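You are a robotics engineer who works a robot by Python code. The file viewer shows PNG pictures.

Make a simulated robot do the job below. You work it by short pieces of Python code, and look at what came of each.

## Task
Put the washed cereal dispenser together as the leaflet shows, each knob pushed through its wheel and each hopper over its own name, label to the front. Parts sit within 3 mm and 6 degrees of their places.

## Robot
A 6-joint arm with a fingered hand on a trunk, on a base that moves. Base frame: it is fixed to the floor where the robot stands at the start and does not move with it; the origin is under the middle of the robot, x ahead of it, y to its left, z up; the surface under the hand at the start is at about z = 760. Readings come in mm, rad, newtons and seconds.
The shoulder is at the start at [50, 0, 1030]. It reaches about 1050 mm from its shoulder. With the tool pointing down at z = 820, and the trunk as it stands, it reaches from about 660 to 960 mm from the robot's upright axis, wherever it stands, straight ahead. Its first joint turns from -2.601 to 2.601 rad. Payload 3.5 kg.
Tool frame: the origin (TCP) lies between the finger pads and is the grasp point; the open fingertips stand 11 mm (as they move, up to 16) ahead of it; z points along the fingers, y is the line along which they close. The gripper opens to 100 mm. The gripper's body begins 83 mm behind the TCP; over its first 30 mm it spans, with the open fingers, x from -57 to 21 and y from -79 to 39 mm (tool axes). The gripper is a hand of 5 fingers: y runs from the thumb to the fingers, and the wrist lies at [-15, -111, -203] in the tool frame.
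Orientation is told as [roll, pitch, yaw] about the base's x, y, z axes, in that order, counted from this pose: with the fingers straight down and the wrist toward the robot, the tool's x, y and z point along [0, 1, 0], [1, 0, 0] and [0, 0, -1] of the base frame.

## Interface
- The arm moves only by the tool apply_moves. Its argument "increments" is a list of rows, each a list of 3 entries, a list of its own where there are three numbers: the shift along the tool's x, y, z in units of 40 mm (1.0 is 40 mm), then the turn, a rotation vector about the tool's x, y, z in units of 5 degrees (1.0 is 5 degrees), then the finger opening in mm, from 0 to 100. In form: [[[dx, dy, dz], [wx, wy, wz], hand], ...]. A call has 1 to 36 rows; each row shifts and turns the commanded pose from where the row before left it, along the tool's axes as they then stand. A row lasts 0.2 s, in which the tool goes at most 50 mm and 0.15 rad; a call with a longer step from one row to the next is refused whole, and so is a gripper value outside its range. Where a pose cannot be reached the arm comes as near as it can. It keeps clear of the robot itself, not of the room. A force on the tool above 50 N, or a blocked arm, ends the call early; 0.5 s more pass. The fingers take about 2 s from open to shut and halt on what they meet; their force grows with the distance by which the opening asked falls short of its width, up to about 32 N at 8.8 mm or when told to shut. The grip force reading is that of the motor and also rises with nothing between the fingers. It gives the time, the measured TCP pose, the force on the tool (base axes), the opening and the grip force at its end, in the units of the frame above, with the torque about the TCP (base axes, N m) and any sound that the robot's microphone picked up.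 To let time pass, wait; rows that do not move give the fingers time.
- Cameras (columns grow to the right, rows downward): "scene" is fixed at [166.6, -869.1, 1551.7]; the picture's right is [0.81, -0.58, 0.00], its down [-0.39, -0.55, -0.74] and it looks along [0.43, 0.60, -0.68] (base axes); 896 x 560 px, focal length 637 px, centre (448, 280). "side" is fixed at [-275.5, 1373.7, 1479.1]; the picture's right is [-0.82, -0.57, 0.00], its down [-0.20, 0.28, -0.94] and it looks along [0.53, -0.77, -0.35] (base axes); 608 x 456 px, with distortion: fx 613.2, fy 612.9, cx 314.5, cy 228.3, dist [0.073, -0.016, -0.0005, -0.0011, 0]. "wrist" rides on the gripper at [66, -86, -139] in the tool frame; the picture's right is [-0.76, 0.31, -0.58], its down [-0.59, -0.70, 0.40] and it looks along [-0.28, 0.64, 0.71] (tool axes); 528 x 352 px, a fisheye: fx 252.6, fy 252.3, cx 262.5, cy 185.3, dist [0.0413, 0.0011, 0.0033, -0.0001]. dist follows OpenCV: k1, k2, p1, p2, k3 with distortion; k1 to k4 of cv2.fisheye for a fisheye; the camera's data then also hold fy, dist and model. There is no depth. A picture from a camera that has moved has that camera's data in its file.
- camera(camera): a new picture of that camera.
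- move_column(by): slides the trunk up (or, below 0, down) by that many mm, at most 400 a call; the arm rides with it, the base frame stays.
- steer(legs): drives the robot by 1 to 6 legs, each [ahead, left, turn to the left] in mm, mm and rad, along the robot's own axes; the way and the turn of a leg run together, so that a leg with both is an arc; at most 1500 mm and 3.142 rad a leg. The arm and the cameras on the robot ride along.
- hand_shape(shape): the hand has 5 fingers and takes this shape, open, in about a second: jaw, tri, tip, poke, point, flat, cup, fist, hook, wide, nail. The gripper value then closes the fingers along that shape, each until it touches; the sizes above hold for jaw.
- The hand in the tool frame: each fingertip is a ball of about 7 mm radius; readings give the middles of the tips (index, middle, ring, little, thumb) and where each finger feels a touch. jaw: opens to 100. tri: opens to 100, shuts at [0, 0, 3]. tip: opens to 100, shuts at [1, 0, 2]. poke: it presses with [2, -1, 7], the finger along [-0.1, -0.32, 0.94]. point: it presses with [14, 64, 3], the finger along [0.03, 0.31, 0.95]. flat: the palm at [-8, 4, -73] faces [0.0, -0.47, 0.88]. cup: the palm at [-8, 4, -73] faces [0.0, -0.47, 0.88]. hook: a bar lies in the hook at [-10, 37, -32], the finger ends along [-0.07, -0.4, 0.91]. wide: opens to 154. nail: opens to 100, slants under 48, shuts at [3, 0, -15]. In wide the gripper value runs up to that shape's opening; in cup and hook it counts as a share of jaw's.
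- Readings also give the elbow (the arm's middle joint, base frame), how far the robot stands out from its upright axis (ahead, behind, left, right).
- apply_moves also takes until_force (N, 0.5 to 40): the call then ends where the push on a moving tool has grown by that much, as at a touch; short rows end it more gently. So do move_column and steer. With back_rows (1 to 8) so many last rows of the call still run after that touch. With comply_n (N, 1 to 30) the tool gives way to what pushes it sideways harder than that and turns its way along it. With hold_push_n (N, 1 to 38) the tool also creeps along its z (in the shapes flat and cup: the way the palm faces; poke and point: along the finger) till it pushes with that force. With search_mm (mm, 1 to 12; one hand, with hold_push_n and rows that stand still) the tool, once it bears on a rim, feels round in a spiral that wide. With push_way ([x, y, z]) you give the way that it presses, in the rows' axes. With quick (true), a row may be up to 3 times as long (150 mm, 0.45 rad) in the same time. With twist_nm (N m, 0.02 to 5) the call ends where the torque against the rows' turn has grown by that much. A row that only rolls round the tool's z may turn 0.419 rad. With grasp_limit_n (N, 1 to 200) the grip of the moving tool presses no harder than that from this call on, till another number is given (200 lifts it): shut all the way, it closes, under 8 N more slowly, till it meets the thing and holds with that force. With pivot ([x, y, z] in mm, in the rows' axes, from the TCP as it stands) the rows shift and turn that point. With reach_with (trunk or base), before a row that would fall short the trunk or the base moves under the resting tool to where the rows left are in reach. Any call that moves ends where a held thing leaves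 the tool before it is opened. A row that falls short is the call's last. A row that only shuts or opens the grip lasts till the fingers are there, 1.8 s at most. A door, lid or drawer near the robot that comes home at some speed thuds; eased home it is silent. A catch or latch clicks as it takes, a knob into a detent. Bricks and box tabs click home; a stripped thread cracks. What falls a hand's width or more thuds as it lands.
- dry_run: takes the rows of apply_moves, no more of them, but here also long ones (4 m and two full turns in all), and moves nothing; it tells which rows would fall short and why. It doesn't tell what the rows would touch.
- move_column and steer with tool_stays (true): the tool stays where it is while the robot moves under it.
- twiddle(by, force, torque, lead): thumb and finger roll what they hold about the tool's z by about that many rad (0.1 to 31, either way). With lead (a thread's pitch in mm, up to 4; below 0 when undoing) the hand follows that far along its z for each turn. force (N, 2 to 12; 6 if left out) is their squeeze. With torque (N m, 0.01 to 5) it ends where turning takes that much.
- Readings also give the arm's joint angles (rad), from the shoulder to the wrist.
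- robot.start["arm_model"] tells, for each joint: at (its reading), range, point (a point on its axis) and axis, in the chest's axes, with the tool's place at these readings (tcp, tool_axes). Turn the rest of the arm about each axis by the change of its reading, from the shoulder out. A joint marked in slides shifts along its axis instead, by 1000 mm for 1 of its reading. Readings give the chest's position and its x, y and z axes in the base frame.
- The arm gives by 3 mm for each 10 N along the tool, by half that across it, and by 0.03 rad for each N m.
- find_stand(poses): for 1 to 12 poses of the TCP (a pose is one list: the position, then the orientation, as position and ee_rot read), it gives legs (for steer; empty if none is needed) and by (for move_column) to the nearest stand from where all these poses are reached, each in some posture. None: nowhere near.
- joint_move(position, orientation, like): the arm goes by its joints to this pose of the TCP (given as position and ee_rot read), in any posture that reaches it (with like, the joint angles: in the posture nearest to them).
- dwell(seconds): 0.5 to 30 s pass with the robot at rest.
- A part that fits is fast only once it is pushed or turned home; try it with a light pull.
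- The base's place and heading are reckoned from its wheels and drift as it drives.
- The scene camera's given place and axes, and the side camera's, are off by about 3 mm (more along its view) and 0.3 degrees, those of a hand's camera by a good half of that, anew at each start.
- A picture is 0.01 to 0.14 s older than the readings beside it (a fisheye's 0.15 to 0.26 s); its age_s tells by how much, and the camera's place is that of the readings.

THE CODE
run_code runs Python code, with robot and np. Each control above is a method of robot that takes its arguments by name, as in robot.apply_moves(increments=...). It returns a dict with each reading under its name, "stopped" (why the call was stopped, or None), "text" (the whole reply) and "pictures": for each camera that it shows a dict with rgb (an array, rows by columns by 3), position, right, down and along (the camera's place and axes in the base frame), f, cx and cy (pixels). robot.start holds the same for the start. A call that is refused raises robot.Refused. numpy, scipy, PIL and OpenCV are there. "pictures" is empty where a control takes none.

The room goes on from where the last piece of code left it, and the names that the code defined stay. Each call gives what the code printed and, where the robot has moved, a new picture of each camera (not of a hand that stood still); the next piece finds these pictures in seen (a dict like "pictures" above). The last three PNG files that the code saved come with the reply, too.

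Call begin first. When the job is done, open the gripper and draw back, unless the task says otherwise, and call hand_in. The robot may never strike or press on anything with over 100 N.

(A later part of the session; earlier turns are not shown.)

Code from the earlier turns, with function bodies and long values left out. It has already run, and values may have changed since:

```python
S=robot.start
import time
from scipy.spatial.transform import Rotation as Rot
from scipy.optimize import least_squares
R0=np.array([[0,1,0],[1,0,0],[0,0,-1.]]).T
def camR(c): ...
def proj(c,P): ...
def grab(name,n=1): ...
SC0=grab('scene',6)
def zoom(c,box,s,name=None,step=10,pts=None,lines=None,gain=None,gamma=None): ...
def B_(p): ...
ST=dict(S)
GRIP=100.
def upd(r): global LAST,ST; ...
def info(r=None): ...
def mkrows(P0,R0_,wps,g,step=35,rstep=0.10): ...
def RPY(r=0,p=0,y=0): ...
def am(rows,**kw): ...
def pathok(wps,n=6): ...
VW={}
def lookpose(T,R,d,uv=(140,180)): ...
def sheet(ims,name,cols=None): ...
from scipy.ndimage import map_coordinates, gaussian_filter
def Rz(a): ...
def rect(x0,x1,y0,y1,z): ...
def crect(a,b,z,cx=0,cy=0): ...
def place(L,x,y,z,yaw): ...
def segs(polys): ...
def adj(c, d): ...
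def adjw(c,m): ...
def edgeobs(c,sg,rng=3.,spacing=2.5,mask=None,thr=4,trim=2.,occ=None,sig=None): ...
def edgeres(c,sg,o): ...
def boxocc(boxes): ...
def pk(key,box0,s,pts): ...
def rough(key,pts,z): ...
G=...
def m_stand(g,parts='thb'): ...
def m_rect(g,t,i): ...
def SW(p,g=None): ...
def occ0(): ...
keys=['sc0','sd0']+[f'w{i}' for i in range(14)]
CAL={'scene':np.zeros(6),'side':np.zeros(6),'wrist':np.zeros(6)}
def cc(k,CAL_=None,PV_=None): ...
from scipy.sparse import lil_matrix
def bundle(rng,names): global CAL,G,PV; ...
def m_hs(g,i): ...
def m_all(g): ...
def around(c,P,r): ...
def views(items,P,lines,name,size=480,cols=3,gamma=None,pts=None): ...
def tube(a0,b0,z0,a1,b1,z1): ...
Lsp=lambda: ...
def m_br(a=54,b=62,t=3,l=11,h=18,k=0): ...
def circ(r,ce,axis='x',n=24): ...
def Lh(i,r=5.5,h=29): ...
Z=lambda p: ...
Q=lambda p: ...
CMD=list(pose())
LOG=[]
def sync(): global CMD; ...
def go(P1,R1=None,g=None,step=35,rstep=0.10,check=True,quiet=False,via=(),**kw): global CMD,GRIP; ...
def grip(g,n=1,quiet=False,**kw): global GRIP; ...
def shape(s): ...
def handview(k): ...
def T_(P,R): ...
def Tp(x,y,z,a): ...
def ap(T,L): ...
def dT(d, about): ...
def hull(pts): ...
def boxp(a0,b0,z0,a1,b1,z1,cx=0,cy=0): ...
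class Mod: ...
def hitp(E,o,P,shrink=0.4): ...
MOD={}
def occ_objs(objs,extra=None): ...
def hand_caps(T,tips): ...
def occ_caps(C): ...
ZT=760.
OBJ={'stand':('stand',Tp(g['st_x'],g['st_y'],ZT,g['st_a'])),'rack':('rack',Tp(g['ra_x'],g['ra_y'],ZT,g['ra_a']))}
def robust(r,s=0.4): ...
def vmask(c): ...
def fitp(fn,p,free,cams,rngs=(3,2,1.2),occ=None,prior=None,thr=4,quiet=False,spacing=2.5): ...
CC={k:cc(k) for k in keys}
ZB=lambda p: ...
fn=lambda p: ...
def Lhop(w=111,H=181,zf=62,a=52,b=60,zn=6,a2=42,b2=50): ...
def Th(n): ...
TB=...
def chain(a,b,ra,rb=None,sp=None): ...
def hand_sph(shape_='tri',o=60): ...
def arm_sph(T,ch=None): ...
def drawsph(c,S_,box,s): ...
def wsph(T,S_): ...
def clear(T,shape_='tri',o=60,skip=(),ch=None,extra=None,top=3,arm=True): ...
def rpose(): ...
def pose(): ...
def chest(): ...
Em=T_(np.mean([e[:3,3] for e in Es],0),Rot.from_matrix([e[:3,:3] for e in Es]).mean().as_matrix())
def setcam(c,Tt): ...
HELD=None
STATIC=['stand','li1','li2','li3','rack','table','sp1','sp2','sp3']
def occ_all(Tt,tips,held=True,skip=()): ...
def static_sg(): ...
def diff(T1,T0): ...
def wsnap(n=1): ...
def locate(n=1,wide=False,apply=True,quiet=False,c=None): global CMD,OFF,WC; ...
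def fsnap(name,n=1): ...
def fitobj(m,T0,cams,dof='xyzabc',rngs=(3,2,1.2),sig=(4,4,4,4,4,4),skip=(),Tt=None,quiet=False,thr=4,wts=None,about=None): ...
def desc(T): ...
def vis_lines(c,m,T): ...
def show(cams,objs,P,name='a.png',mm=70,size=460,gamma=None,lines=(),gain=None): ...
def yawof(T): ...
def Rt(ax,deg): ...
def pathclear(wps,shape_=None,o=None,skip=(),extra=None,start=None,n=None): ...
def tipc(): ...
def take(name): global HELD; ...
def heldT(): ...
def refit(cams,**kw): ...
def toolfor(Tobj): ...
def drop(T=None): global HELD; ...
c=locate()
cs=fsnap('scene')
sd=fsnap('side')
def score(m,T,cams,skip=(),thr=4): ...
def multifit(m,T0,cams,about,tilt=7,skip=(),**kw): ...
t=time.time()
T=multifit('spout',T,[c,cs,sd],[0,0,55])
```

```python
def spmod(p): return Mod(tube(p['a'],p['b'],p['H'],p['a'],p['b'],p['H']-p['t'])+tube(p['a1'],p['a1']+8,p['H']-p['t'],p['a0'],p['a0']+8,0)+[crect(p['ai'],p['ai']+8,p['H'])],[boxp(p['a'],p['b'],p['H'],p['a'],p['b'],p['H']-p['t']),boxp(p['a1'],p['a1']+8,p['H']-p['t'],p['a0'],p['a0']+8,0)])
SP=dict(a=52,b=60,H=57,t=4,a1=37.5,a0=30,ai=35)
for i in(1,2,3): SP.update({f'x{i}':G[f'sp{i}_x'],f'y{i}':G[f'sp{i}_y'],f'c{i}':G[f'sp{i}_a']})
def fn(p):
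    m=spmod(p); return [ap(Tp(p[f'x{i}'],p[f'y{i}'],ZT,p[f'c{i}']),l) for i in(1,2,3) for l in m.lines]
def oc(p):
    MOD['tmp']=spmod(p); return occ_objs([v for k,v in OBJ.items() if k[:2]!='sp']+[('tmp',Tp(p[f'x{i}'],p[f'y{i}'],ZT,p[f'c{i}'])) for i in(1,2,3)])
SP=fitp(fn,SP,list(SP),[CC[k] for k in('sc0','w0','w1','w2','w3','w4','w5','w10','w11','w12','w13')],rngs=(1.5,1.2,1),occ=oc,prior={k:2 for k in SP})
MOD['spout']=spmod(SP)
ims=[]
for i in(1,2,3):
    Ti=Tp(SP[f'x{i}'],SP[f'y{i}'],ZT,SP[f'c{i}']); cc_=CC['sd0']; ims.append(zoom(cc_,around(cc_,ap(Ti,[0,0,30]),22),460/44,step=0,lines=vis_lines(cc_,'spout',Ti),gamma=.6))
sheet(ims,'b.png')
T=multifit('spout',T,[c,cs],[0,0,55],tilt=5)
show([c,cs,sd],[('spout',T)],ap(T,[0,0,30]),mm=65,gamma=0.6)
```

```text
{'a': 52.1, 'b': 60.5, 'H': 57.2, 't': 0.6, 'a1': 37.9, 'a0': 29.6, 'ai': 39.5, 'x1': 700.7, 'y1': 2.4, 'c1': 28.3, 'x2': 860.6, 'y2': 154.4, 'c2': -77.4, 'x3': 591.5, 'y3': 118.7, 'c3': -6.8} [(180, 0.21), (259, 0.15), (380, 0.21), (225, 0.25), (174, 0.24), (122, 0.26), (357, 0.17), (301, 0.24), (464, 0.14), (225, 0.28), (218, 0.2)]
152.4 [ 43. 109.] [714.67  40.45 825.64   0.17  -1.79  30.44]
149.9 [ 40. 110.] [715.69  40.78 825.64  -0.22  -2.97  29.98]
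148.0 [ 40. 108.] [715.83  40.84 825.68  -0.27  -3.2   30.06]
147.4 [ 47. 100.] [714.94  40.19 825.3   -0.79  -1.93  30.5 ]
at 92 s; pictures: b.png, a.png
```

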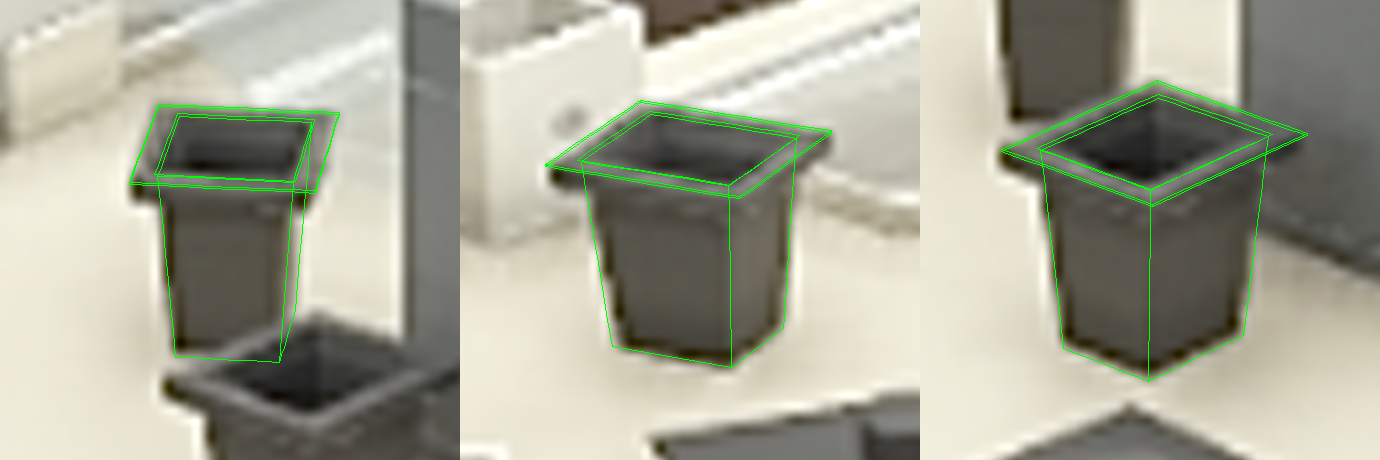

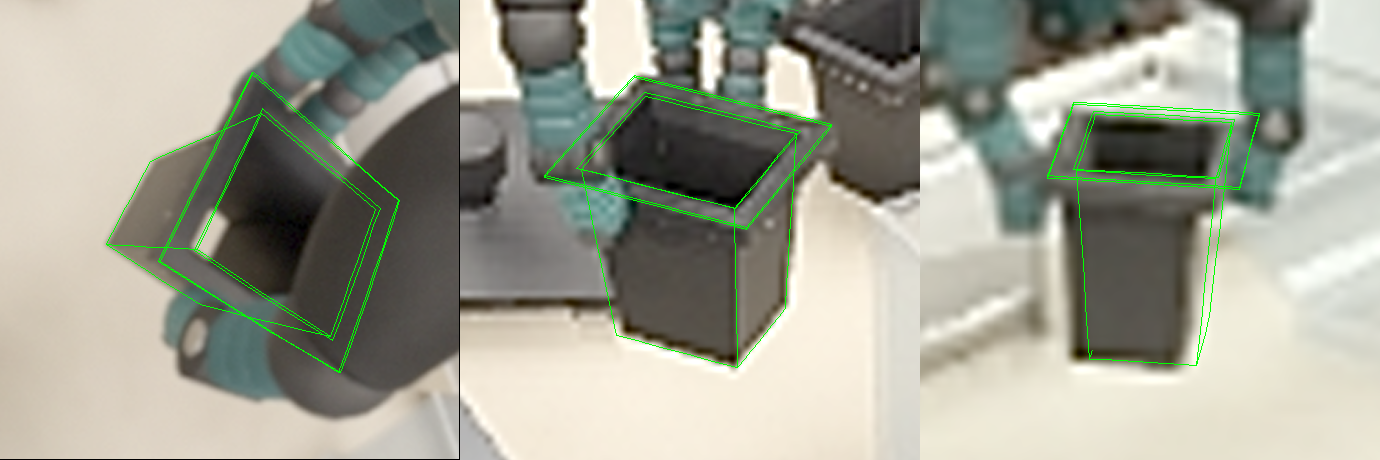

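```python
SP.update(t=5.5,H=57.5,a1=37.5,b=60.2,a=52.1); MOD['spout']=spmod(SP); MOD['spout'].keep=np.arange(len(MOD['spout'].sg))>=len(MOD['spout'].sg)-4
MOD['hous'].keep=np.r_[np.ones(4,bool),np.zeros(8,bool),np.ones(4,bool)]
def silfilter(c,m,T,o):
    M=MOD[m]
    if not hasattr(M,'keep') or len(o)==0: return o
    k=o[:,0].astype(int); P=M.sg[k,0]+(M.sg[k,1]-M.sg[k,0])*o[:,1:2]; oo=ap(np.linalg.inv(T),c['position'])
    n=np.cross(M.sg[k,1]-M.sg[k,0],P-oo); n/=np.linalg.norm(n,axis=1)[:,None]; hs=[]
    for s in(1,-1):
        Q=oo+(P+s*0.25*n-oo)*2; h=np.zeros(len(P),bool)
        for E in M.h: h|=hitp(E,oo,Q,0)
        hs.append(h)
    return o[(hs[0]!=hs[1])|M.keep[k]]
def fitobj(m,T0,cams,dof='xyzabc',rngs=(3,2,1.2),sig=(4,4,4,4,4,4),skip=(),Tt=None,quiet=False,thr=4,wts=None,about=None):
    global FOBS
    idx=['xyzabc'.index(k) for k in dof]; d=np.zeros(6); sg0=MOD[m].sg; sig=np.array(sig,float)
    ce=ap(T0,sg0.reshape(-1,3).mean(0) if about is None else about); Tt=T_(*CMD) if Tt is None else Tt; wts=wts or [.5 if c['cam']=='side' else 1 for c in cams]
    hc=occ_caps(hand_caps(Tt,ST['fingertips']))
    for rng in rngs:
        T=dT(d,ce)@T0; oc=occ_objs([v for k,v in OBJ.items() if k not in skip and v[0]!='hop']+[(m,T)]*(m!='hop'),hc)
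        obs=[silfilter(c,m,T,edgeobs(c,ap(T,sg0),rng,2,occ=oc,thr=thr,trim=1.5)) for c in cams]
        def f(x):
            dd=np.zeros(6); dd[idx]=x; sg=ap(dT(dd,ce)@T0,sg0)
            return np.concatenate([w*robust(edgeres(c,sg,o),max(.4,rng/5)) for c,o,w in zip(cams,obs,wts)]+[x/sig[idx]])
        s=least_squares(f,d[idx]); d[idx]=s.x
    T=dT(d,ce)@T0; sg=ap(T,sg0); FOBS=[(c,sg,o) for c,o in zip(cams,obs)]
    if not quiet: print('fit',m,'d',d,'sd',np.sqrt(np.diag(np.linalg.inv(s.jac.T@s.jac))),[(len(o),round(float(np.median(np.abs(edgeres(c,sg,o)))),2) if len(o) else 0) for c,o in zip(cams,obs)])
    return T
def score(m,T,cams,skip=(),thr=4): return [float((o[:,6]*np.exp(-(edgeres(c,sg,o)/np.maximum(o[:,6],1e-3))**2/(2*.5**2))).sum()) for c,sg,o in FOBS]
for i in(2,3):
    Ti=fitobj('spout',OBJ[f'sp{i}'][1],[CC[k] for k in('sc0','w1','w11','w13')],'xyzc',skip=[f'sp{i}'],Tt=Tp(0,0,3000,0)); Tj=fitobj('spout',Ti,[CC['sd0']],'xz',skip=[f'sp{i}'],Tt=Tp(0,0,3000,0))
T=multifit('spout',T,[c,cs,sd],[0,0,55],tilt=5); HELD[2]=np.linalg.inv(T_(*CMD))@T
show([c,cs,sd],[('spout',T)],ap(T,[0,0,30]),mm=65,gamma=0.6)
```

```text
fit spout d [ 0.31  0.06 -0.27  0.    0.   -0.06] sd [0.22 0.14 0.34 0.37] [(70, 0.2), (80, 0.35), (125, 0.12), (68, 0.47)]
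fit spout d [-0.81  0.    0.24  0.    0.    0.  ] sd [1.42 1.  ] [(63, 0.22)]
fit spout d [ 0.08 -0.16 -0.15  0.    0.    0.1 ] sd [0.09 0.1  0.31 0.27] [(0, 0), (122, 0.12), (108, 0.08), (128, 0.17)]
fit spout d [1.2  0.   0.67 0.   0.   0.  ] sd [1.26 1.  ] [(61, 0.26)]
109.6 [37. 49. 23.] [716.84  40.96 824.83  -0.3   -4.62  29.35]
109.6 [38. 50. 22.] [716.63  40.89 824.88  -0.35  -4.4   29.64]
108.6 [35. 55. 19.] [714.79  40.25 825.01   0.1   -1.34  30.26]
107.4 [38. 50. 20.] [714.79  40.12 824.96  -0.3   -1.54  29.46]
at 92 s; pictures: a.png
```

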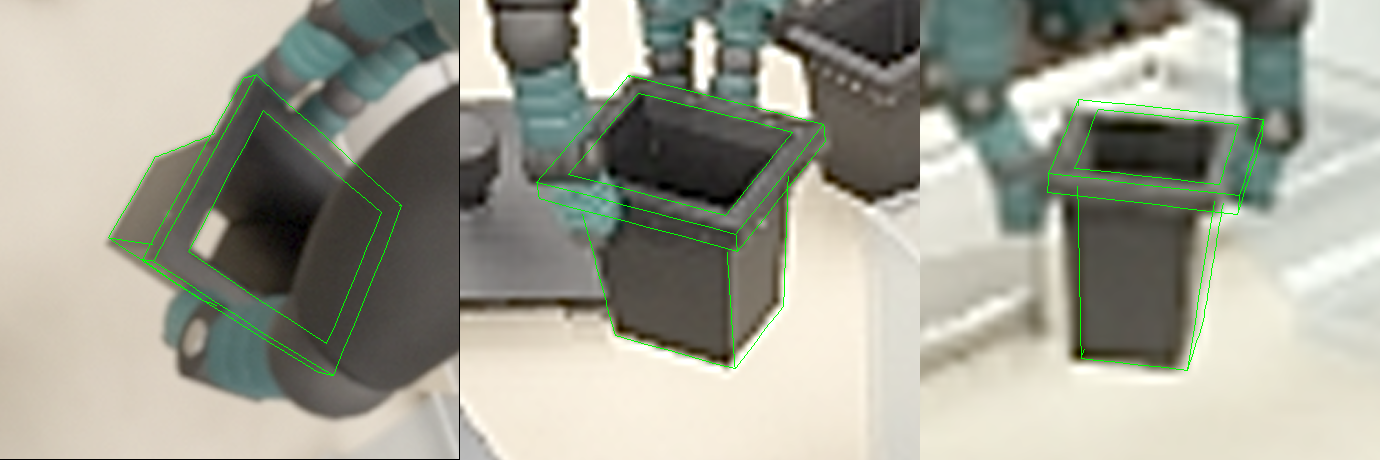

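```python
STATIC.remove('sp1')
P0=CMD[0].copy(); go(P0+[0,0,-55],step=15,quiet=True); r=go(CMD[0]+[0,0,-14],step=2,until_force=2.5)
print('spout bottom z by model',heldT()[2,3])
grip(74,n=2); T=heldT(); T=Tp(T[0,3],T[1,3],ZT,yawof(T)); drop(T)
go(CMD[0]+[0,0,35],step=10,quiet=True); go(ap(T,[0,0,95]),RPY(0,0,yawof(T)),quiet=True)
c=locate(); cs=fsnap('scene'); T=fitobj('spout',T,[c,cs],'xyc',rngs=(5,3,1.5),skip=['sp1']); OBJ['sp1']=('spout',T); print(desc(T))
show([c,cs],[('spout',T)],ap(T,[0,0,40]),mm=65,gamma=0.7,size=350)
```

```text
stop stopped in row 7: the force on the tool changed by as much as was asked; the commanded pose now lies on the row's line, as far along as the tool got | p [711.9, 51.1, 813.1] rpy [-7.9  5.1 28.5] | F [0.2, -0.5, -0.1] T [0.0, 0.03, -0.01] | open 44.8 gf 5.9 | q [-0.03, 1.358, 0.0, 0.11, 0.195, -0.812, -0.614] | t 95.5
    touch: [[8.3, 22.8, -4.4], [-8.5, 24.1, -0.8], -, -, [0.1, -28.1, 2.6]]
    err [ 1.59  1.22  5.18  0.13 -0.06  0.18]
spout bottom z by model 760.9979139503289
stop None | p [711.9, 51.1, 813.1] rpy [-8.   5.1 28.5] | F [-0.3, 0.6, 0.0] T [0.05, 0.03, 0.01] | open 74.5 gf 0.1 | q [-0.03, 1.358, 0.0, 0.108, 0.195, -0.812, -0.614] | t 97.2
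   tips [[8.9, 43.0, 3.1], [-9.2, 44.6, 3.2], [-23.0, -17.1, -40.8], [-33.2, -15.6, -49.2], [-0.4, -46.1, 2.5]]
locate n 303 med 0.25 corr [ 0.4  -0.11 -0.4  -0.28  0.05 -0.27] sd [0.13 0.13 0.3  0.07 0.08 0.04]
fit spout d [ 0.24 -0.32  0.    0.    0.    0.51] sd [0.12 0.11 0.36] [(116, 0.24), (72, 0.13)]
[718.76  42.   760.     0.     0.    30.04]
at 99 s; pictures: scene, wrist, side, a.png
```

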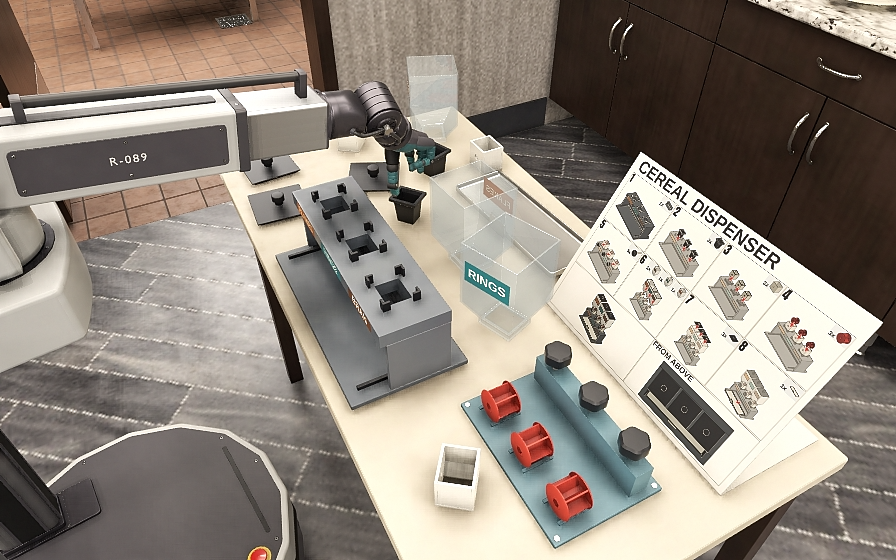

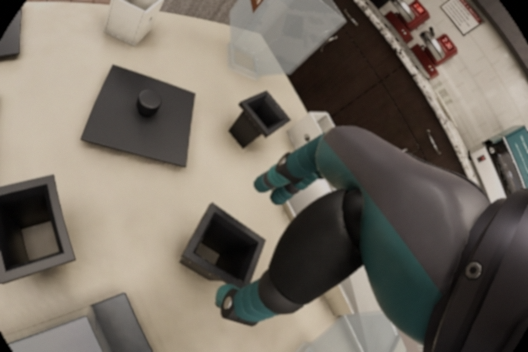

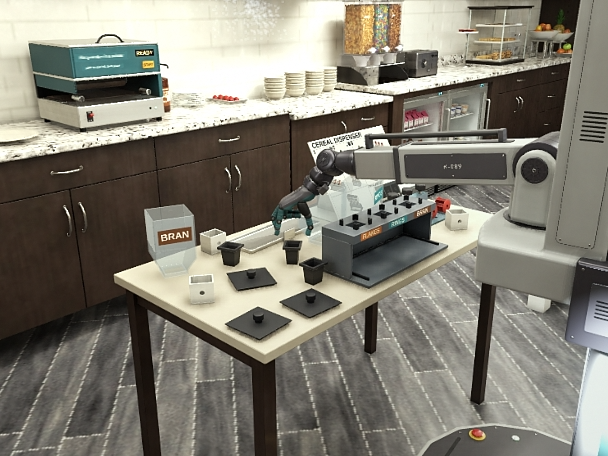

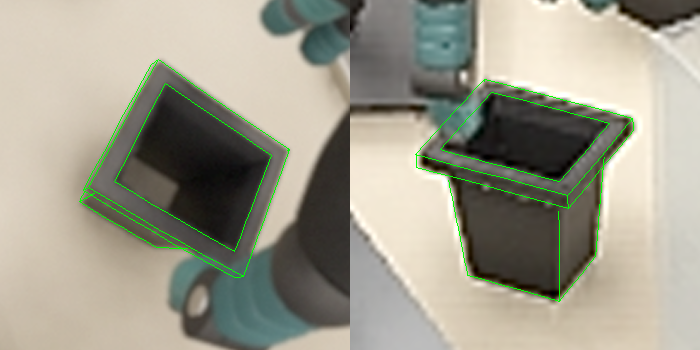

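```python
def stillthere(name,cams):
    m,T=OBJ[name]; T2=fitobj(m,T,cams,'xyc',skip=[name]); s=sum(score(m,T2,cams)); return T2,s
def descend_grip(name,Lg,gf,close=30,lift=40,mid=18):
    # Lg: tool pose in the object's frame
    m,T=OBJ[name]; Tg=T@Lg; Pg,R=Tg[:3,3],Tg[:3,:3]
    w=pathclear([(Pg+[0,0,mid],R),(Pg,R)],skip=[name]); print('clear',w)
    r=go(Pg+[0,0,mid],R,step=8,until_force=3,quiet=True)
    if r['stopped']: return False
    c=locate(); cs=fsnap('scene'); T2,s=stillthere(name,[c,cs]); print('score',s)
    if s<25 or np.linalg.norm(T2[:3,3]-T[:3,3])>4: show([c,cs],[(m,T2)],Pg); print('MOVED?'); return False
    OBJ[name]=(m,T2); Tg=T2@Lg; Pg,R=Tg[:3,3],Tg[:3,:3]
    r=go(Pg,R,step=6,until_force=3)
    if r['stopped']: return False
    c=locate(); e=diff(T_(*CMD),Tg)
    if np.abs(e[:3]).max()>1.2: go(Pg,R,step=3,quiet=True)
    grip(close,n=2,grasp_limit_n=gf); take(name)
    if name in STATIC: STATIC.remove(name)
    go(CMD[0]+[0,0,8],step=4,quiet=True)
    if lift>8: go(CMD[0]+[0,0,lift-8],step=10)
    return True
LG_SP=T_([2,0,56.5],RPY())
if descend_grip('sp1',LG_SP,7,lift=60):
    c=locate(); cs=fsnap('scene'); T=refit([c,cs]); print(desc(T),'in tool',desc(np.linalg.inv(T_([0,0,0],RPY().T))@HELD[2]))
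    show([c,cs],[('spout',T)],ap(T,[0,0,40]),mm=65,gamma=0.7,size=400)
```

```text
clear (35.2, 'stand', [66, -86, -139], array([720.,  43., 816.]))
locate n 270 med 0.22 corr [ 0.63  0.28  2.29  0.11 -0.13 -0.01] sd [0.12 0.12 0.33 0.07 0.09 0.04]
fit spout d [ 0.2  -1.17  0.    0.    0.    0.18] sd [0.12 0.11 0.35] [(106, 0.24), (63, 0.26)]
score 127.18097496080222
stop None | p [719.7, 40.5, 815.7] rpy [ 0.  -0.2 30.4] | F [-0.6, -0.2, 0.7] T [0.0, -0.01, 0.0] | open 74.6 gf 0.1 | q [0.051, 1.349, 0.0, 0.117, 0.461, -0.838, -0.801] | t 101.7
    err [-0.87 -0.65 -1.98  0.12 -0.2   0.21]
locate n 252 med 0.26 corr [ 0.11  0.93  0.7   0.05 -0.14  0.31] sd [0.1  0.13 0.33 0.08 0.09 0.04]
stop None | p [719.6, 40.6, 815.7] rpy [ 0.  -0.1 30.4] | F [-0.4, 0.1, 0.1] T [-0.01, -0.04, 0.04] | open 47.3 gf 7.0 | q [0.049, 1.349, 0.0, 0.117, 0.459, -0.84, -0.799] | t 103.4
    touch: [[9.3, 24.2, 3.6], [-8.2, 24.2, 4.4], -, -, [-0.3, -27.5, 2.4]]
   tips [[8.8, 29.8, 4.1], [-8.2, 28.1, 4.4], [-22.7, -19.0, -48.1], [-30.4, -17.0, -57.4], [-0.5, -34.4, 3.5]]
stop None | p [718.6, 40.0, 877.3] rpy [ 0.  -0.1 30.4] | F [-0.5, 0.1, -0.5] T [0.02, 0.02, -0.03] | open 47.1 gf 7.1 | q [0.051, 1.45, 0.0, 0.106, 0.424, -0.93, -0.745] | t 105.8
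    touch: [[9.0, 24.8, 3.5], [-8.2, 24.0, 3.3], -, -, [-0.3, -27.4, 2.3]]
    err [-1.75 -1.66 -0.15  0.    0.04 -0.06]
locate n 334 med 0.24 corr [-0.29 -0.76 -2.95 -0.01  0.16 -0.24] sd [0.16 0.12 0.3  0.06 0.07 0.04]
fit spout d [-0.55  1.07  4.58 -0.23 -0.2  -1.95] sd [0.28 0.12 0.4  0.25 0.28 0.37] [(72, 0.16), (59, 0.14)]
[718.1   40.97 821.63  -0.22   0.08  28.03] in tool [ -2.61   0.28 -52.62  -0.27   0.08  -2.26]
at 106 s; pictures: scene, wrist, side, a.png
```

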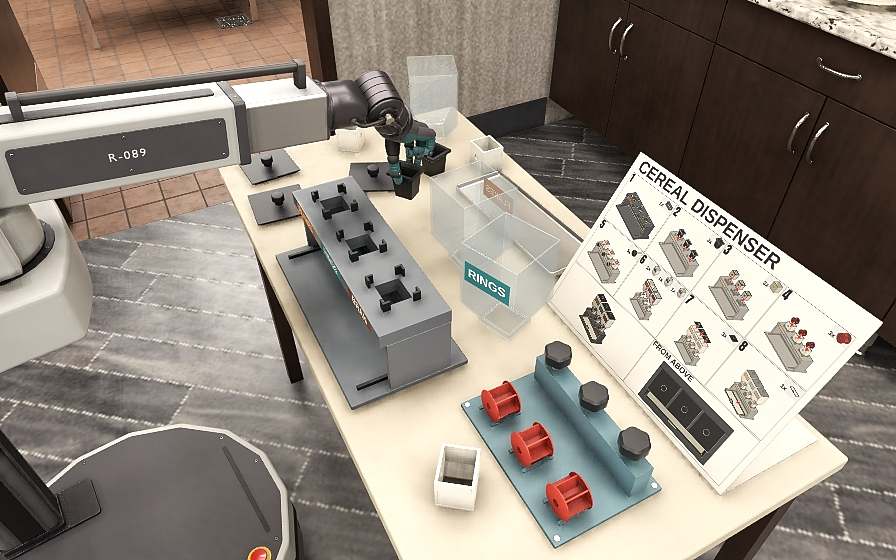

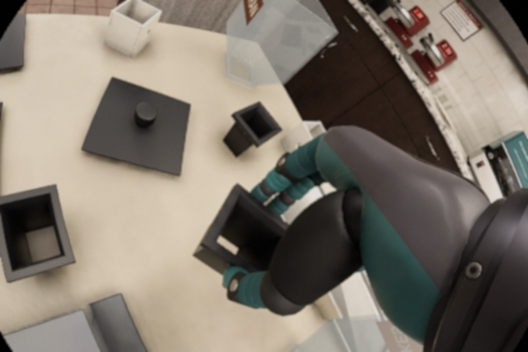

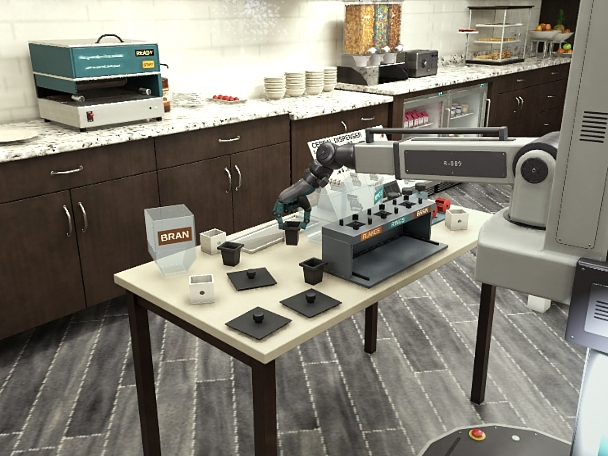

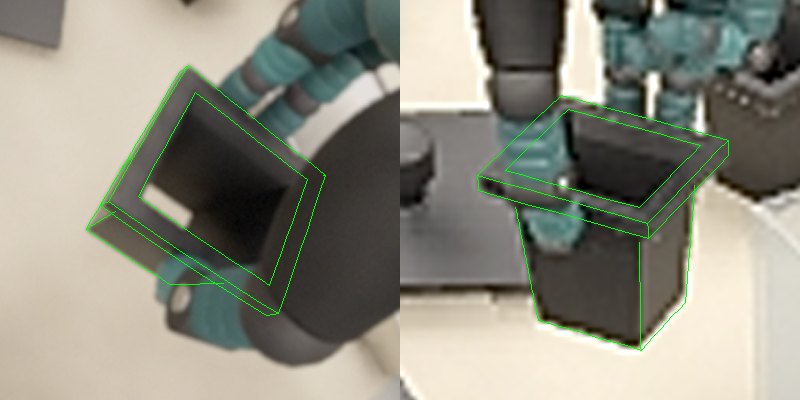

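```python
NV=[]
def keepview(scene=False):
    c=wsnap(); c['Tread']=rpose(); c['held']=None if HELD is None else list(HELD); c['cmd']=T_(*CMD)
    if scene: c['sc']=grab('scene'); c['sc']['cam']='scene'
    NV.append(c); return c
ex=np.array([[0,0,z,34.] for z in(10,25,35)])
keepview(True)
for P,R in[([700,150,900],RPY(0,0,30)),([650,230,880],RPY(0,10,0)),([620,130,1000],RPY(0,15,40)),([600,-60,1020],RPY(0,25,60)),([560,-150,1010],RPY(0,30,10)),([520,-290,1010],RPY(0,25,-30)),([560,-330,1030],RPY(-25,10,-60)),([600,-180,1040],RPY(20,15,-10)),([690,-60,1040],RPY(0,0,-8))]:
    w=pathclear([(P,R)],o=50,extra=ex); ok,q=pathok([(np.array(P,float),R)])
    print(w,ok)
    if ok and w[0]>15: go(P,R,quiet=True,step=25,rstep=0.08); keepview(True)
info(); print(len(NV))
```

```text
(45.2, 'table', [0, 0, 35], array([721.,  42., 874.])) True
(43.4, 'sp3', [0, 0, 35], array([672., 194., 889.])) True
(48.9, 'li3', [0, 0, 35], array([650., 230., 880.])) True
(31.0, 'stand', [0, 0, 35], array([ 609.,   29., 1011.])) True
(26.6, 'stand', [0, 0, 35], array([ 560., -150., 1010.])) True
(25.5, 'stand', [0, 0, 35], array([ 535., -236., 1010.])) True
(25.9, 'stand', [0, 0, 35], array([ 520., -290., 1010.])) True
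(48.1, 'hopr', [0, 0, 35], array([ 578., -261., 1035.])) True
(31.8, 'hopf', [0, 0, 35], array([ 676.,  -78., 1040.])) True
stop None | p [691.5, -21.7, 1038.6] rpy [  2.3  -1.4 -13.1] | F [-0.5, 0.5, -0.1] T [-0.01, -0.02, 0.0] | open 46.7 gf 6.7 | q [0.037, 1.737, 0.0, 0.052, -0.099, -1.075, 0.223] | t 124.8
    touch: [[8.5, 24.0, 3.4], [-9.1, 23.9, 3.7], -, -, [0.8, -27.8, 2.3]]
10
at 125 s; pictures: scene, wrist, side
```

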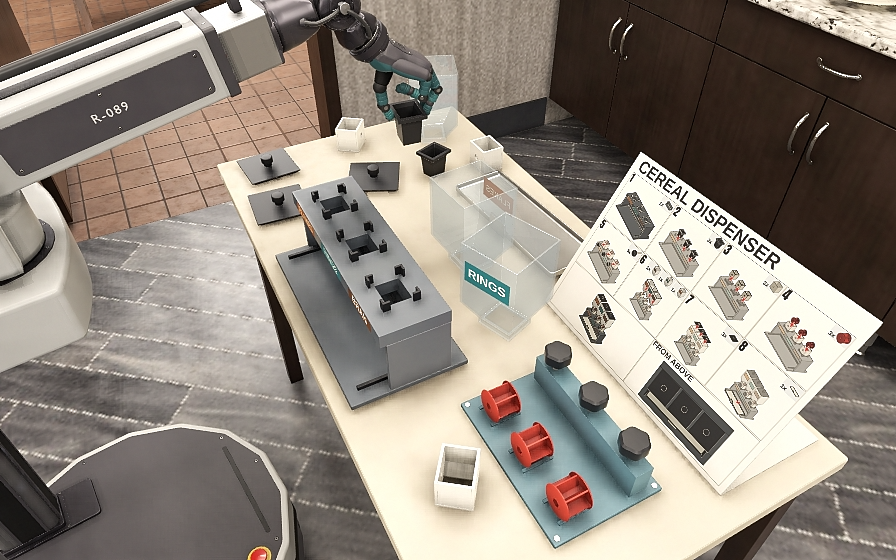

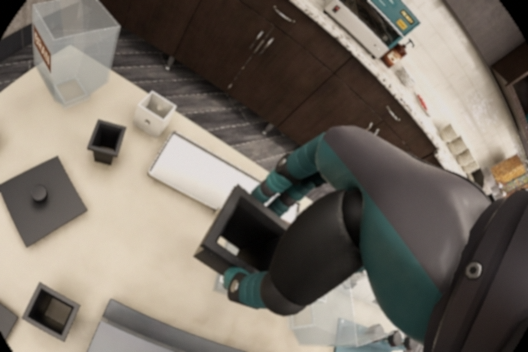

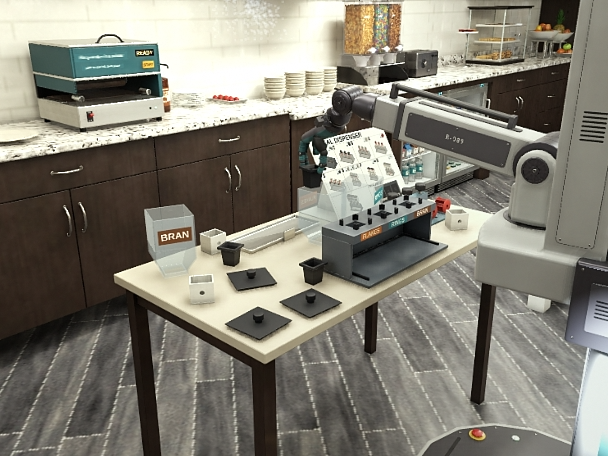

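```python
print(np.array(LOG[-10:])); print(ST['text'])
for c_ in NV: print(desc(c_['Tread']@T_([0,0,0],R0.T)), desc(c_['cmd']@T_([0,0,0],R0.T)))
```

```text
[[ -1.75  -1.66  -0.15   0.     0.04  -0.06]
 [ -0.88  -0.99   0.94  -0.04  -0.16   0.41]
 [ -0.14   0.77   2.24  -0.06  -0.26   0.23]
 [ -0.16  -0.05  -0.56   0.27   0.02   0.32]
 [  6.76  45.83  -4.26   2.28  -1.57  -4.79]
 [ -2.37  50.69 -10.76   1.94  -1.55  -4.71]
 [-13.16  55.75 -15.46   2.01  -1.8   -4.64]
 [-17.93  50.88 -14.96   2.    -1.39  -4.7 ]
 [ -5.95  47.52  -9.86   1.92  -1.34  -4.95]
 [  2.26  39.81  -2.56   2.    -1.77  -4.99]]
time: 124.8
position: [691.5, -21.7, 1038.6]
ee_rot: [0.04, -0.024, -0.228]
wrist_force: [-0.5, 0.5, -0.1]
wrist_torque: [-0.01, -0.02, 0.0]
opening: 46.7
gripper_force: 6.7
shape: tri
fingertips: [[7.6, 29.5, 4.1], [-9.2, 28.9, 4.8], [-22.4, -20.1, -55.2], [-31.4, -16.5, -61.5], [-0.3, -33.5, 3.2]]
touch: [[8.5, 24.0, 3.4], [-9.1, 23.9, 3.7], -, -, [0.8, -27.8, 2.3]]
joint angles: [0.037, 1.737, 0.0, 0.052, -0.099, -1.075, 0.223]
elbow: [475.7, -12.7, 1225.4]
joints allow a turn about the tool's z of: [1.745, -1.222]
trunk travel left (down, up): [-645.0, 65.0]
robot x, y, heading: [2.8, -2.9, -0.0]
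stands out: [750.0, 310.0, 310.0, 310.0]
chest position: [-0.7, 1.2, 1149.8]
chest axes: [[1.0, -0.0001, 0.0006], [0.0001, 1.0, -0.0006], [-0.0006, 0.0006, 1.0]]
[718.6   40.   877.3    0.    -0.11  30.37] [720.51  42.01 874.25   0.05  -0.01  30.29]
[698.5  147.5  902.1   -0.11  -0.11  30.37] [700. 150. 900.   0.   0.  30.]
[649.3  229.3  883.4   -0.06   9.74   0.17] [650. 230. 880.   0.  10.   0.]
[ 619.2   128.5  1000.6     0.23   14.84   40.34] [ 620.  130. 1000.    0.   15.   40.]
[ 606.    -15.6  1016.9    -0.11   22.23   55.12] [ 600.  -60. 1020.    0.   25.   60.]
[ 556.8  -100.7  1000.4     1.95   28.19    6.19] [ 560. -150. 1010.   -0.   30.   10.]
[ 505.9  -235.6   995.7     2.92   24.52  -33.46] [ 520. -290. 1010.   -0.   25.  -30.]
[ 541.1  -280.5  1016.2   -22.8    11.12  -64.34] [ 560. -330. 1030.  -25.   10.  -60.]
[ 593.2  -133.9  1031.3    22.23   14.09  -14.44] [ 600. -180. 1040.   20.   15.  -10.]
[ 691.5   -21.7  1038.6     2.29   -1.38  -13.06] [ 690.  -60. 1040.    0.    0.   -8.]
at 125 s; pictures: none, as the robot has not moved
```

```python
class Short(Exception): pass
def go(P1,R1=None,g=None,step=30,rstep=0.09,check=True,quiet=False,via=(),tol=7,**kw):
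    global GRIP,CMD
    P,R=CMD; P1=np.array(P1,float)
    if R1 is None: R1=R
    if g is not None: GRIP=g
    wps=list(via)+[(P1,R1)]; rows=mkrows(P,R,wps,GRIP,step,rstep)
    if check:
        ok,q=pathok(wps)
        if not ok: raise Short(f'IK path not ok {q}')
        if len(rows)>1 and (np.linalg.norm(P1-P)>25 or Rot.from_matrix(R.T@R1).magnitude()>0.1):
            t=robot.dry_run(increments=rows if len(rows)<=36 else mkrows(P,R,wps,GRIP,60,0.2))['text']
            if 'every row is in reach' not in t: raise Short(t)
    r=am(rows,**kw)
    P,R=pose(); e=np.r_[P-P1,np.degrees(Rot.from_matrix(R@R1.T).as_rotvec())]
    bad=np.linalg.norm(e[:3])>tol or np.linalg.norm(e[3:])>2
    if r['stopped'] or bad: sync()
    else: CMD=[P1,R1]; LOG.append(e)
    if not quiet or r['stopped'] or bad: info(r); print('    err',e)
    if bad and not r['stopped']: raise Short('did not arrive\n'+r['text'])
    return r
OFF=np.eye(4); sync()
_edgeobs=edgeobs
BIAS={'wrist':0.,'scene':0.,'side':0.}
def edgeobs(c,sg,*a,raw=False,**k):
    o=_edgeobs(c,sg,*a,**k)
    if len(o)==0: return np.zeros((0,8))
    L=c['fl'].mean(2); p=o[:,2:4]; n=o[:,4:6]
    hi=map_coordinates(L,(p+2*n)[:,::-1].T,order=1); lo=map_coordinates(L,(p-2*n)[:,::-1].T,order=1)
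    pol=(hi-lo)/(hi+lo+10); o=np.c_[o,pol]
    if not raw: o[:,2:4]+=BIAS[c['cam']]*pol[:,None]*n
    return o
VIEWS=[]
for k in keys[2:]:
    c_=dict(VW[k]); c_['Tread']=T_(*c_['tcp']); c_['Traw']=T_(c_['position'],camR(c_).T)@np.linalg.inv(Em); c_['tips']=S['fingertips']; c_['held']=None; c_['old']=True; VIEWS.append(c_)
VIEWS+=NV
def meanT(A,B): return dT(diff(B,A)/2,A[:3,3])@A
B=dict(G); B.update(li_t=3,ba_t=8,sp_z=817.5,tb_x=TB['x'],tb_y=TB['y'],tb_a=TB['a'],tb_l=TB['l'],tb_w=TB['w'],zt=760.,li_z=769,ba_z=768,ra_z=764,h_x=0,h_y=0,h_z=0,h_a=0,h_b=0,h_c=0,bw=0,bs=0)
def mods(g):
    zt=g['zt']; zs=g['st_z']-zt; M={}
    M['lid']=Mod(tube(g['li_a'],g['li_a'],g['li_z']-zt,g['li_a'],g['li_a'],g['li_z']-zt-3)[:2],[boxp(g['li_a'],g['li_a'],g['li_z']-zt,g['li_a'],g['li_a'],g['li_z']-zt-3),boxp(24,24,8,24,24,30)]); M['lid'].keep=np.zeros(8,bool)
    la=g['st_x1']-g['st_x0']; ca=(g['st_x1']+g['st_x0'])/2; lb=g['ba_x1']-g['ba_x0']; cb=(g['ba_x1']+g['ba_x0'])/2
    M['stand']=Mod([crect(la,2*g['st_hy'],zs,ca)]+[crect(g['ho_a'],g['ho_b'],zs,0,k*g['pitch']) for k in(1,0,-1)]+[crect(lb,2*g['ba_hy'],z,cb) for z in(g['ba_z']-zt,0)]+[crect(la,2*g['st_hy'],zs-22,ca)],
      [boxp(la,2*g['st_hy'],zs,la,2*g['st_hy'],zs-22,ca),boxp(100,398,zs-22,100,398,8,10),boxp(lb,2*g['ba_hy'],g['ba_z']-zt,lb,2*g['ba_hy'],0,cb)]+[boxp(12,12,zs,12,12,zs+19,sx*24.5,sy*28.5+k*g['pitch']) for sx in(1,-1) for sy in(1,-1) for k in(1,0,-1)])
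    M['stand'].keep=np.arange(28)<16
    w=g['ra_w']; M['rack']=Mod([rect(-90,90,-w/2,w/2,z)[[2,3,0,1]] for z in(g['ra_z']-zt,0)],[boxp(180,w,0,180,w,g['ra_z']-zt),boxp(36,225,0,36,225,54,66),boxp(50,220,54,50,220,98,52),boxp(48,220,4,48,220,60,-45)]); M['rack'].keep=np.zeros(6,bool)
    M['table']=Mod([np.linspace(a,b,6) for a,b in segs([crect(g['tb_l'],g['tb_w'],0)])],[boxp(g['tb_l'],g['tb_w'],0,g['tb_l'],g['tb_w'],-30)]); M['table'].keep=np.zeros(20,bool)
    return M
def poses(g):
    zt=g['zt']; P={'stand':('stand',Tp(g['st_x'],g['st_y'],zt,g['st_a'])),'rack':('rack',Tp(g['ra_x'],g['ra_y'],zt,g['ra_a'])),'table':('table',Tp(g['tb_x'],g['tb_y'],zt,g['tb_a']))}
    for i in(1,2,3): P[f'li{i}']=('lid',Tp(g[f'li{i}_x'],g[f'li{i}_y'],zt,g[f'li{i}_a']))
    for i in(2,3): P[f'sp{i}']=('spout',Tp(g[f'sp{i}_x'],g[f'sp{i}_y'],g['sp_z']-57.5,g[f'sp{i}_a']))
    return P
class Lite:
    def __init__(s,lines,solids): s.sg=segs(lines)
def litemods(g):
    global Mod
    keep=Mod; Mod=Lite
    try: M=mods(g)
    finally: Mod=keep
    M['spout']=MOD['spout']; return M
H0=HELD[2].copy(); HEd=CAL['wrist'].copy(); PVd=np.zeros((len(VIEWS),6)); SCd=CAL['scene'].copy()
for v in VIEWS: v['T0']=meanT(v['Tread'],v['Traw'])
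def hemat(d): return T_(Em[:3,3]+d[:3],Rot.from_rotvec(np.radians(d[3:])).as_matrix()@Em[:3,:3])
def vcam(v,pv,he):
    Tt=dT(pv,v['T0'][:3,3])@v['T0']; E=Tt@hemat(he); o=dict(v); o['position']=E[:3,3]; o['right'],o['down'],o['along']=E[:3,:3].T; return o,Tt
def heldm(g): return H0@dT(np.array([g['h_'+k] for k in'xyzabc'],float),np.array([0,0,40.]))
BN='st_x st_y st_a st_z st_x0 st_x1 st_hy ho_a ho_b pitch ba_x0 ba_x1 ba_hy ba_z sp_z li_a li_z ra_x ra_y ra_a ra_w ra_z tb_x tb_y tb_a tb_l tb_w zt h_x h_y h_z h_a h_b h_c bw bs'.split()+[f'{t}{i}_{k}' for t,I in(('li',(1,2,3)),('sp',(2,3))) for i in I for k in'xya']
def bundle2(rng):
    global B,HEd,PVd,SCd
    MOD.update(mods(B)); P=poses(B); OBJ.update(P); items=[]
    def collect(c,objs,ocobjs,caps):
        oc=occ_objs(ocobjs,caps); out={}
        for n,(m,T) in objs.items():
            o=silfilter(c,m,T,edgeobs(c,ap(T,MOD[m].sg),rng,4,occ=oc,raw=True,thr=5))
            if len(o): out[n]=o
        return out
    sp1old=[('spout',Tp(700.7,2.3,760,28.4))]
    for i,v in enumerate(VIEWS):
        c,Tt=vcam(v,PVd[i],HEd); objs=dict(P); oo=list(OBJ.values())
        if v.get('old'): oo+=sp1old
        else: objs['held']=('spout',Tt@heldm(B)); oo+=[objs['held']]
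        caps=occ_caps(hand_caps(Tt,v['tips'])); items.append(('w',i,collect(c,objs,oo,caps)))
        if 'sc' in v: items.append(('s',i,collect(adj(v['sc'],SCd),{'held':objs['held']},oo,caps)))
    items.append(('s',-1,collect(adj(SC0,SCd),P,list(OBJ.values())+sp1old,None)))
    nb=len(BN)
    def unpack(x): g=dict(B); g.update(zip(BN,x[:nb])); return g,x[nb:nb+6],x[nb+6:nb+12],x[nb+12:].reshape(-1,6)
    def res(x):
        g,he,sc_,pv=unpack(x); M=litemods(g); P=poses(g); SG={n:ap(T,M[m].sg) for n,(m,T) in P.items()}; out=[]; cs=adj(SC0,sc_); Hm=heldm(g)
        for t,i,ob in items:
            c,Tt=vcam(VIEWS[i],pv[i],he); r=[np.zeros(0)]
            if t=='s': c=cs
            if ob:
                Pp=[];O=[]
                for n,o in ob.items():
                    sg=ap(Tt@Hm,M['spout'].sg) if n=='held' else SG[n]; k=o[:,0].astype(int); Pp.append(sg[k,0]+(sg[k,1]-sg[k,0])*o[:,1:2]); O.append(o)
                Pp=np.concatenate(Pp); O=np.concatenate(O)
                r=[(((proj(c,Pp)-O[:,2:4])*O[:,4:6]).sum(1)-g['bw' if t=='w' else 'bs']*O[:,7])*O[:,6]]
            out.append(np.concatenate(r))
        return out,he,sc_,pv
    def f(x):
        out,he,sc_,pv=res(x)
        return np.concatenate([robust(r)*0.7 for r in out]+[he/[2,2,2,.2,.2,.2],sc_/[4,4,4,.3,.3,.3],(pv/[.6,.6,.6,.12,.12,.12]).ravel(),(x[:nb]-x0[:nb])/10])
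    x0=np.r_[[B[n] for n in BN],HEd,SCd,PVd.ravel()]; out=res(x0)[0]; n=len(f(x0)); J=lil_matrix((n,len(x0)),dtype=int); J[:,:nb+12]=1; r0=0
    for (t,i,ob),r in zip(items,out):
        if i>=0: J[r0:r0+len(r),nb+12+6*i:nb+18+6*i]=1
        r0+=len(r)
    for j in range(PVd.size): J[r0+12+j,nb+12+j]=1
    from scipy.optimize._numdiff import approx_derivative,group_columns
    gr=group_columns(J); jac=lambda x:approx_derivative(f,x,method='2-point',abs_step=1e-3,sparsity=(J,gr)).toarray()
    s=least_squares(f,x0,jac=jac,max_nfev=7,x_scale='jac'); B,HEd,SCd,PVd=unpack(s.x); sd=np.sqrt(np.diag(np.linalg.inv(s.jac.T@s.jac)))
    print(rng,n,np.median(np.abs(np.concatenate(res(s.x)[0]))).round(3),'he',HEd,sd[nb:nb+6],'sc',SCd,'pv rms',PVd.std(0))
t=time.time()
for rng in(3,2,1.3): bundle2(rng)
print(time.time()-t,{k:round(float(B[k]),2) for k in BN}); print(desc(R0_:=T_([0,0,0],RPY())@heldm(B)))
print('vs Tread',np.std([diff(vcam(v,PVd[i],HEd)[1],v['Tread']) for i,v in enumerate(VIEWS)],0),'vs Traw',np.std([diff(vcam(v,PVd[i],HEd)[1],v['Traw']) for i,v in enumerate(VIEWS)],0))
```

```text
3 6625 0.216 he [-1.58  2.36 -0.49 -0.04 -0.29 -0.11] [0.41 0.42 0.62 0.05 0.05 0.05] sc [ 1.45 -4.84  8.78  0.13  0.06  0.02] pv rms [0.58 0.78 0.43 0.13 0.13 0.16]
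2 6566 0.199 he [-1.59  2.38 -0.3  -0.06 -0.3  -0.1 ] [0.41 0.42 0.62 0.05 0.05 0.05] sc [ 1.73 -5.01  8.37  0.15  0.07  0.02] pv rms [0.59 0.8  0.49 0.13 0.14 0.19]
1.3 6275 0.182 he [-1.56  2.42 -0.29 -0.07 -0.3  -0.08] [0.41 0.42 0.62 0.05 0.05 0.05] sc [ 1.58 -5.49  7.81  0.18  0.04  0.02] pv rms [0.6  0.81 0.51 0.13 0.14 0.18]
127.25350403785706 {'st_x': 521.47, 'st_y': -136.76, 'st_a': -7.97, 'st_z': 901.37, 'st_x0': -54.82, 'st_x1': 59.84, 'st_hy': 200.0, 'ho_a': 40.13, 'ho_b': 48.08, 'pitch': 125.03, 'ba_x0': -109.97, 'ba_x1': 90.39, 'ba_hy': 200.29, 'ba_z': 774.29, 'sp_z': 817.82, 'li_a': 113.75, 'li_z': 768.76, 'ra_x': 596.11, 'ra_y': -542.06, 'ra_a': -7.92, 'ra_w': 251.16, 'ra_z': 766.46, 'tb_x': 695.34, 'tb_y': -160.01, 'tb_a': -7.87, 'tb_l': 619.4, 'tb_w': 1198.94, 'zt': 760.45, 'h_x': 0.83, 'h_y': -1.44, 'h_z': -0.34, 'h_a': 0.38, 'h_b': 0.16, 'h_c': 0.56, 'bw': 0.36, 'bs': 0.01, 'li1_x': 561.75, 'li1_y': 388.85, 'li1_a': -4.01, 'li2_x': 518.77, 'li2_y': 234.14, 'li2_a': -11.73, 'li3_x': 735.95, 'li3_y': 209.41, 'li3_a': -33.95, 'sp2_x': 860.85, 'sp2_y': 152.37, 'sp2_a': -77.29, 'sp3_x': 591.86, 'sp3_y': 116.62, 'sp3_a': -6.86}
[ -1.95  -0.93 -52.95   0.11   0.25  -1.7 ]
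vs Tread [0.86 0.83 0.64 0.14 0.14 0.17] vs Traw [0.53 0.95 0.81 0.14 0.15 0.2 ]
at 125 s; pictures: none, as the robot has not moved
```

```python
sh=np.array([B['st_x']-G['st_x'],B['st_y']-G['st_y'],0]); G.update({k:B[k] for k in G if k in B}); ZT=B['zt']
MOD.update(mods(B)); OBJ.update(poses(B))
for k in('hs1','hs2','hs3','hopr','hopf','hopb','tray'): m,T=OBJ[k]; T=T.copy(); T[:3,3]+=sh; T[2,3]=ZT; OBJ[k]=(m,T)
HE=hemat(HEd); CAL['scene']=SCd.copy(); CAL['wrist']=HEd.copy(); BIAS['wrist']=B['bw']; HELD[2]=heldm(B)
for i,k in enumerate(keys[2:]): CC[k]=vcam(VIEWS[i],PVd[i],HEd)[0]; CC[k]['T']=vcam(VIEWS[i],PVd[i],HEd)[1]
CC['sc0']=adj(SC0,SCd)
def static_obs(c,T,rng):
    oc=occ_all(T,c['tips']); Pp=[];O=[]; cam=setcam(c,T)
    for n in STATIC:
        if n not in OBJ: continue
        m,To=OBJ[n]; sg=ap(To,MOD[m].sg); o=silfilter(cam,m,To,edgeobs(cam,sg,rng,3.5,occ=oc,thr=5))
        if len(o): k=o[:,0].astype(int); Pp.append(sg[k,0]+(sg[k,1]-sg[k,0])*o[:,1:2]); O.append(o)
    return (np.concatenate(Pp),np.concatenate(O)) if O else (np.zeros((0,3))+[500,0,0],np.zeros((0,8)))
def locate(n=1,wide=False,apply=True,quiet=False,c=None):
    global CMD,OFF,WC
    c=c or wsnap(n); Tr=T_(*CMD)
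    dd=diff(OFF@c['Traw'],Tr)+diff(T_(*pose()),Tr); T0=dT(dd*0.4,Tr[:3,3])@Tr; d=np.zeros(6)
    sig=np.array([8,8,.7,.15,.15,.8]) if wide else np.array([1.2,1.2,.7,.15,.15,.2])
    for rng in((9,6,4,2.5,1.5,1.2) if wide else(3,1.5,1.2)):
        T=dT(d,T0[:3,3])@T0; Pp,O=static_obs(c,T,rng)
        rs=lambda d:((proj(setcam(c,dT(d,T0[:3,3])@T0),Pp)-O[:,2:4])*O[:,4:6]).sum(1)*O[:,6]
        s=least_squares(lambda d:np.r_[robust(rs(d),max(.4,rng/4))*0.7,d/sig],d); d=s.x
    T=dT(d,T0[:3,3])@T0; WC=setcam(c,T); cov=np.sqrt(np.diag(np.linalg.inv(s.jac.T@s.jac)))
    if not quiet: print('locate n',len(O),'med',np.median(np.abs(rs(d))).round(2),'corr',diff(T,Tr),'sd',cov[:3])
    if apply:
        CMD=[T[:3,3].copy(),T[:3,:3].copy()]
        e=(diff(T,OFF@c['Traw'])+diff(T,T_(*pose())))/2; e[2:5]=0
        OFF=dT(e*(1 if wide else 0.35),T[:3,3])@OFF
    return WC
def basexy():
    c,h=chest(); return np.r_[c[:2],np.degrees(h)]
def drive(x,y,head=None,loc=True,**kw):
    c,h=chest(); d=Rz(-np.degrees(h))[:2,:2]@(np.array([x,y])-c[:2])
    legs=[[float(d[0]),float(d[1]),0.]]
    if head is not None and abs(head-np.degrees(h))>1: legs.append([0,0,float(np.radians(head)-h)])
    r=upd(robot.steer(legs=legs,**kw)); sync(); info(r); print('   base',basexy())
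    if loc: locate(wide=True); print('   OFF',desc(OFF),'base',basexy())
    return r
def col(by,**kw):
    r=upd(robot.move_column(by=float(by),**kw)); sync(); info(r); print('   chest',r['chest position']); return r
def HOLE(k,z=0): return OBJ['stand'][1]@Tp(0,k*125.0,B['st_z']-ZT+z,0)
locate(); go([700,-20,1040],RPY(0,0,-8),quiet=True)
drive(-170,0)
zoom(WC,(0,0,400,352),2.5,'a.png',step=0,lines=[l for l in static_sg()])
```

```text
locate n 137 med 0.28 corr [ 1.88  0.61 -0.39 -0.03 -0.06  0.36] sd [0.62 0.52 0.61]
stop None | p [536.5, -20.8, 1040.6] rpy [ 0.3  0.3 -8.4] | F [0.5, -0.4, -0.3] T [-0.01, -0.03, -0.01] | open 46.6 gf 7.0 | q [0.04, 1.742, 0.0, 0.068, -0.066, -1.108, 0.117] | t 127.1
    touch: [[8.3, 24.4, 4.4], [-9.2, 23.8, 3.4], -, -, [-0.8, -27.7, 2.4]]
   base [-164.01   -0.76    0.24]
locate n 329 med 0.2 corr [-0.52 -0.37 -1.64 -0.01  0.31  0.13] sd [0.31 0.37 0.46]
   OFF [ 0.39 -2.61  0.    0.    0.    0.21] base [-164.11   -2.41    0.31]
at 127 s; pictures: scene, wrist, side, a.png
```

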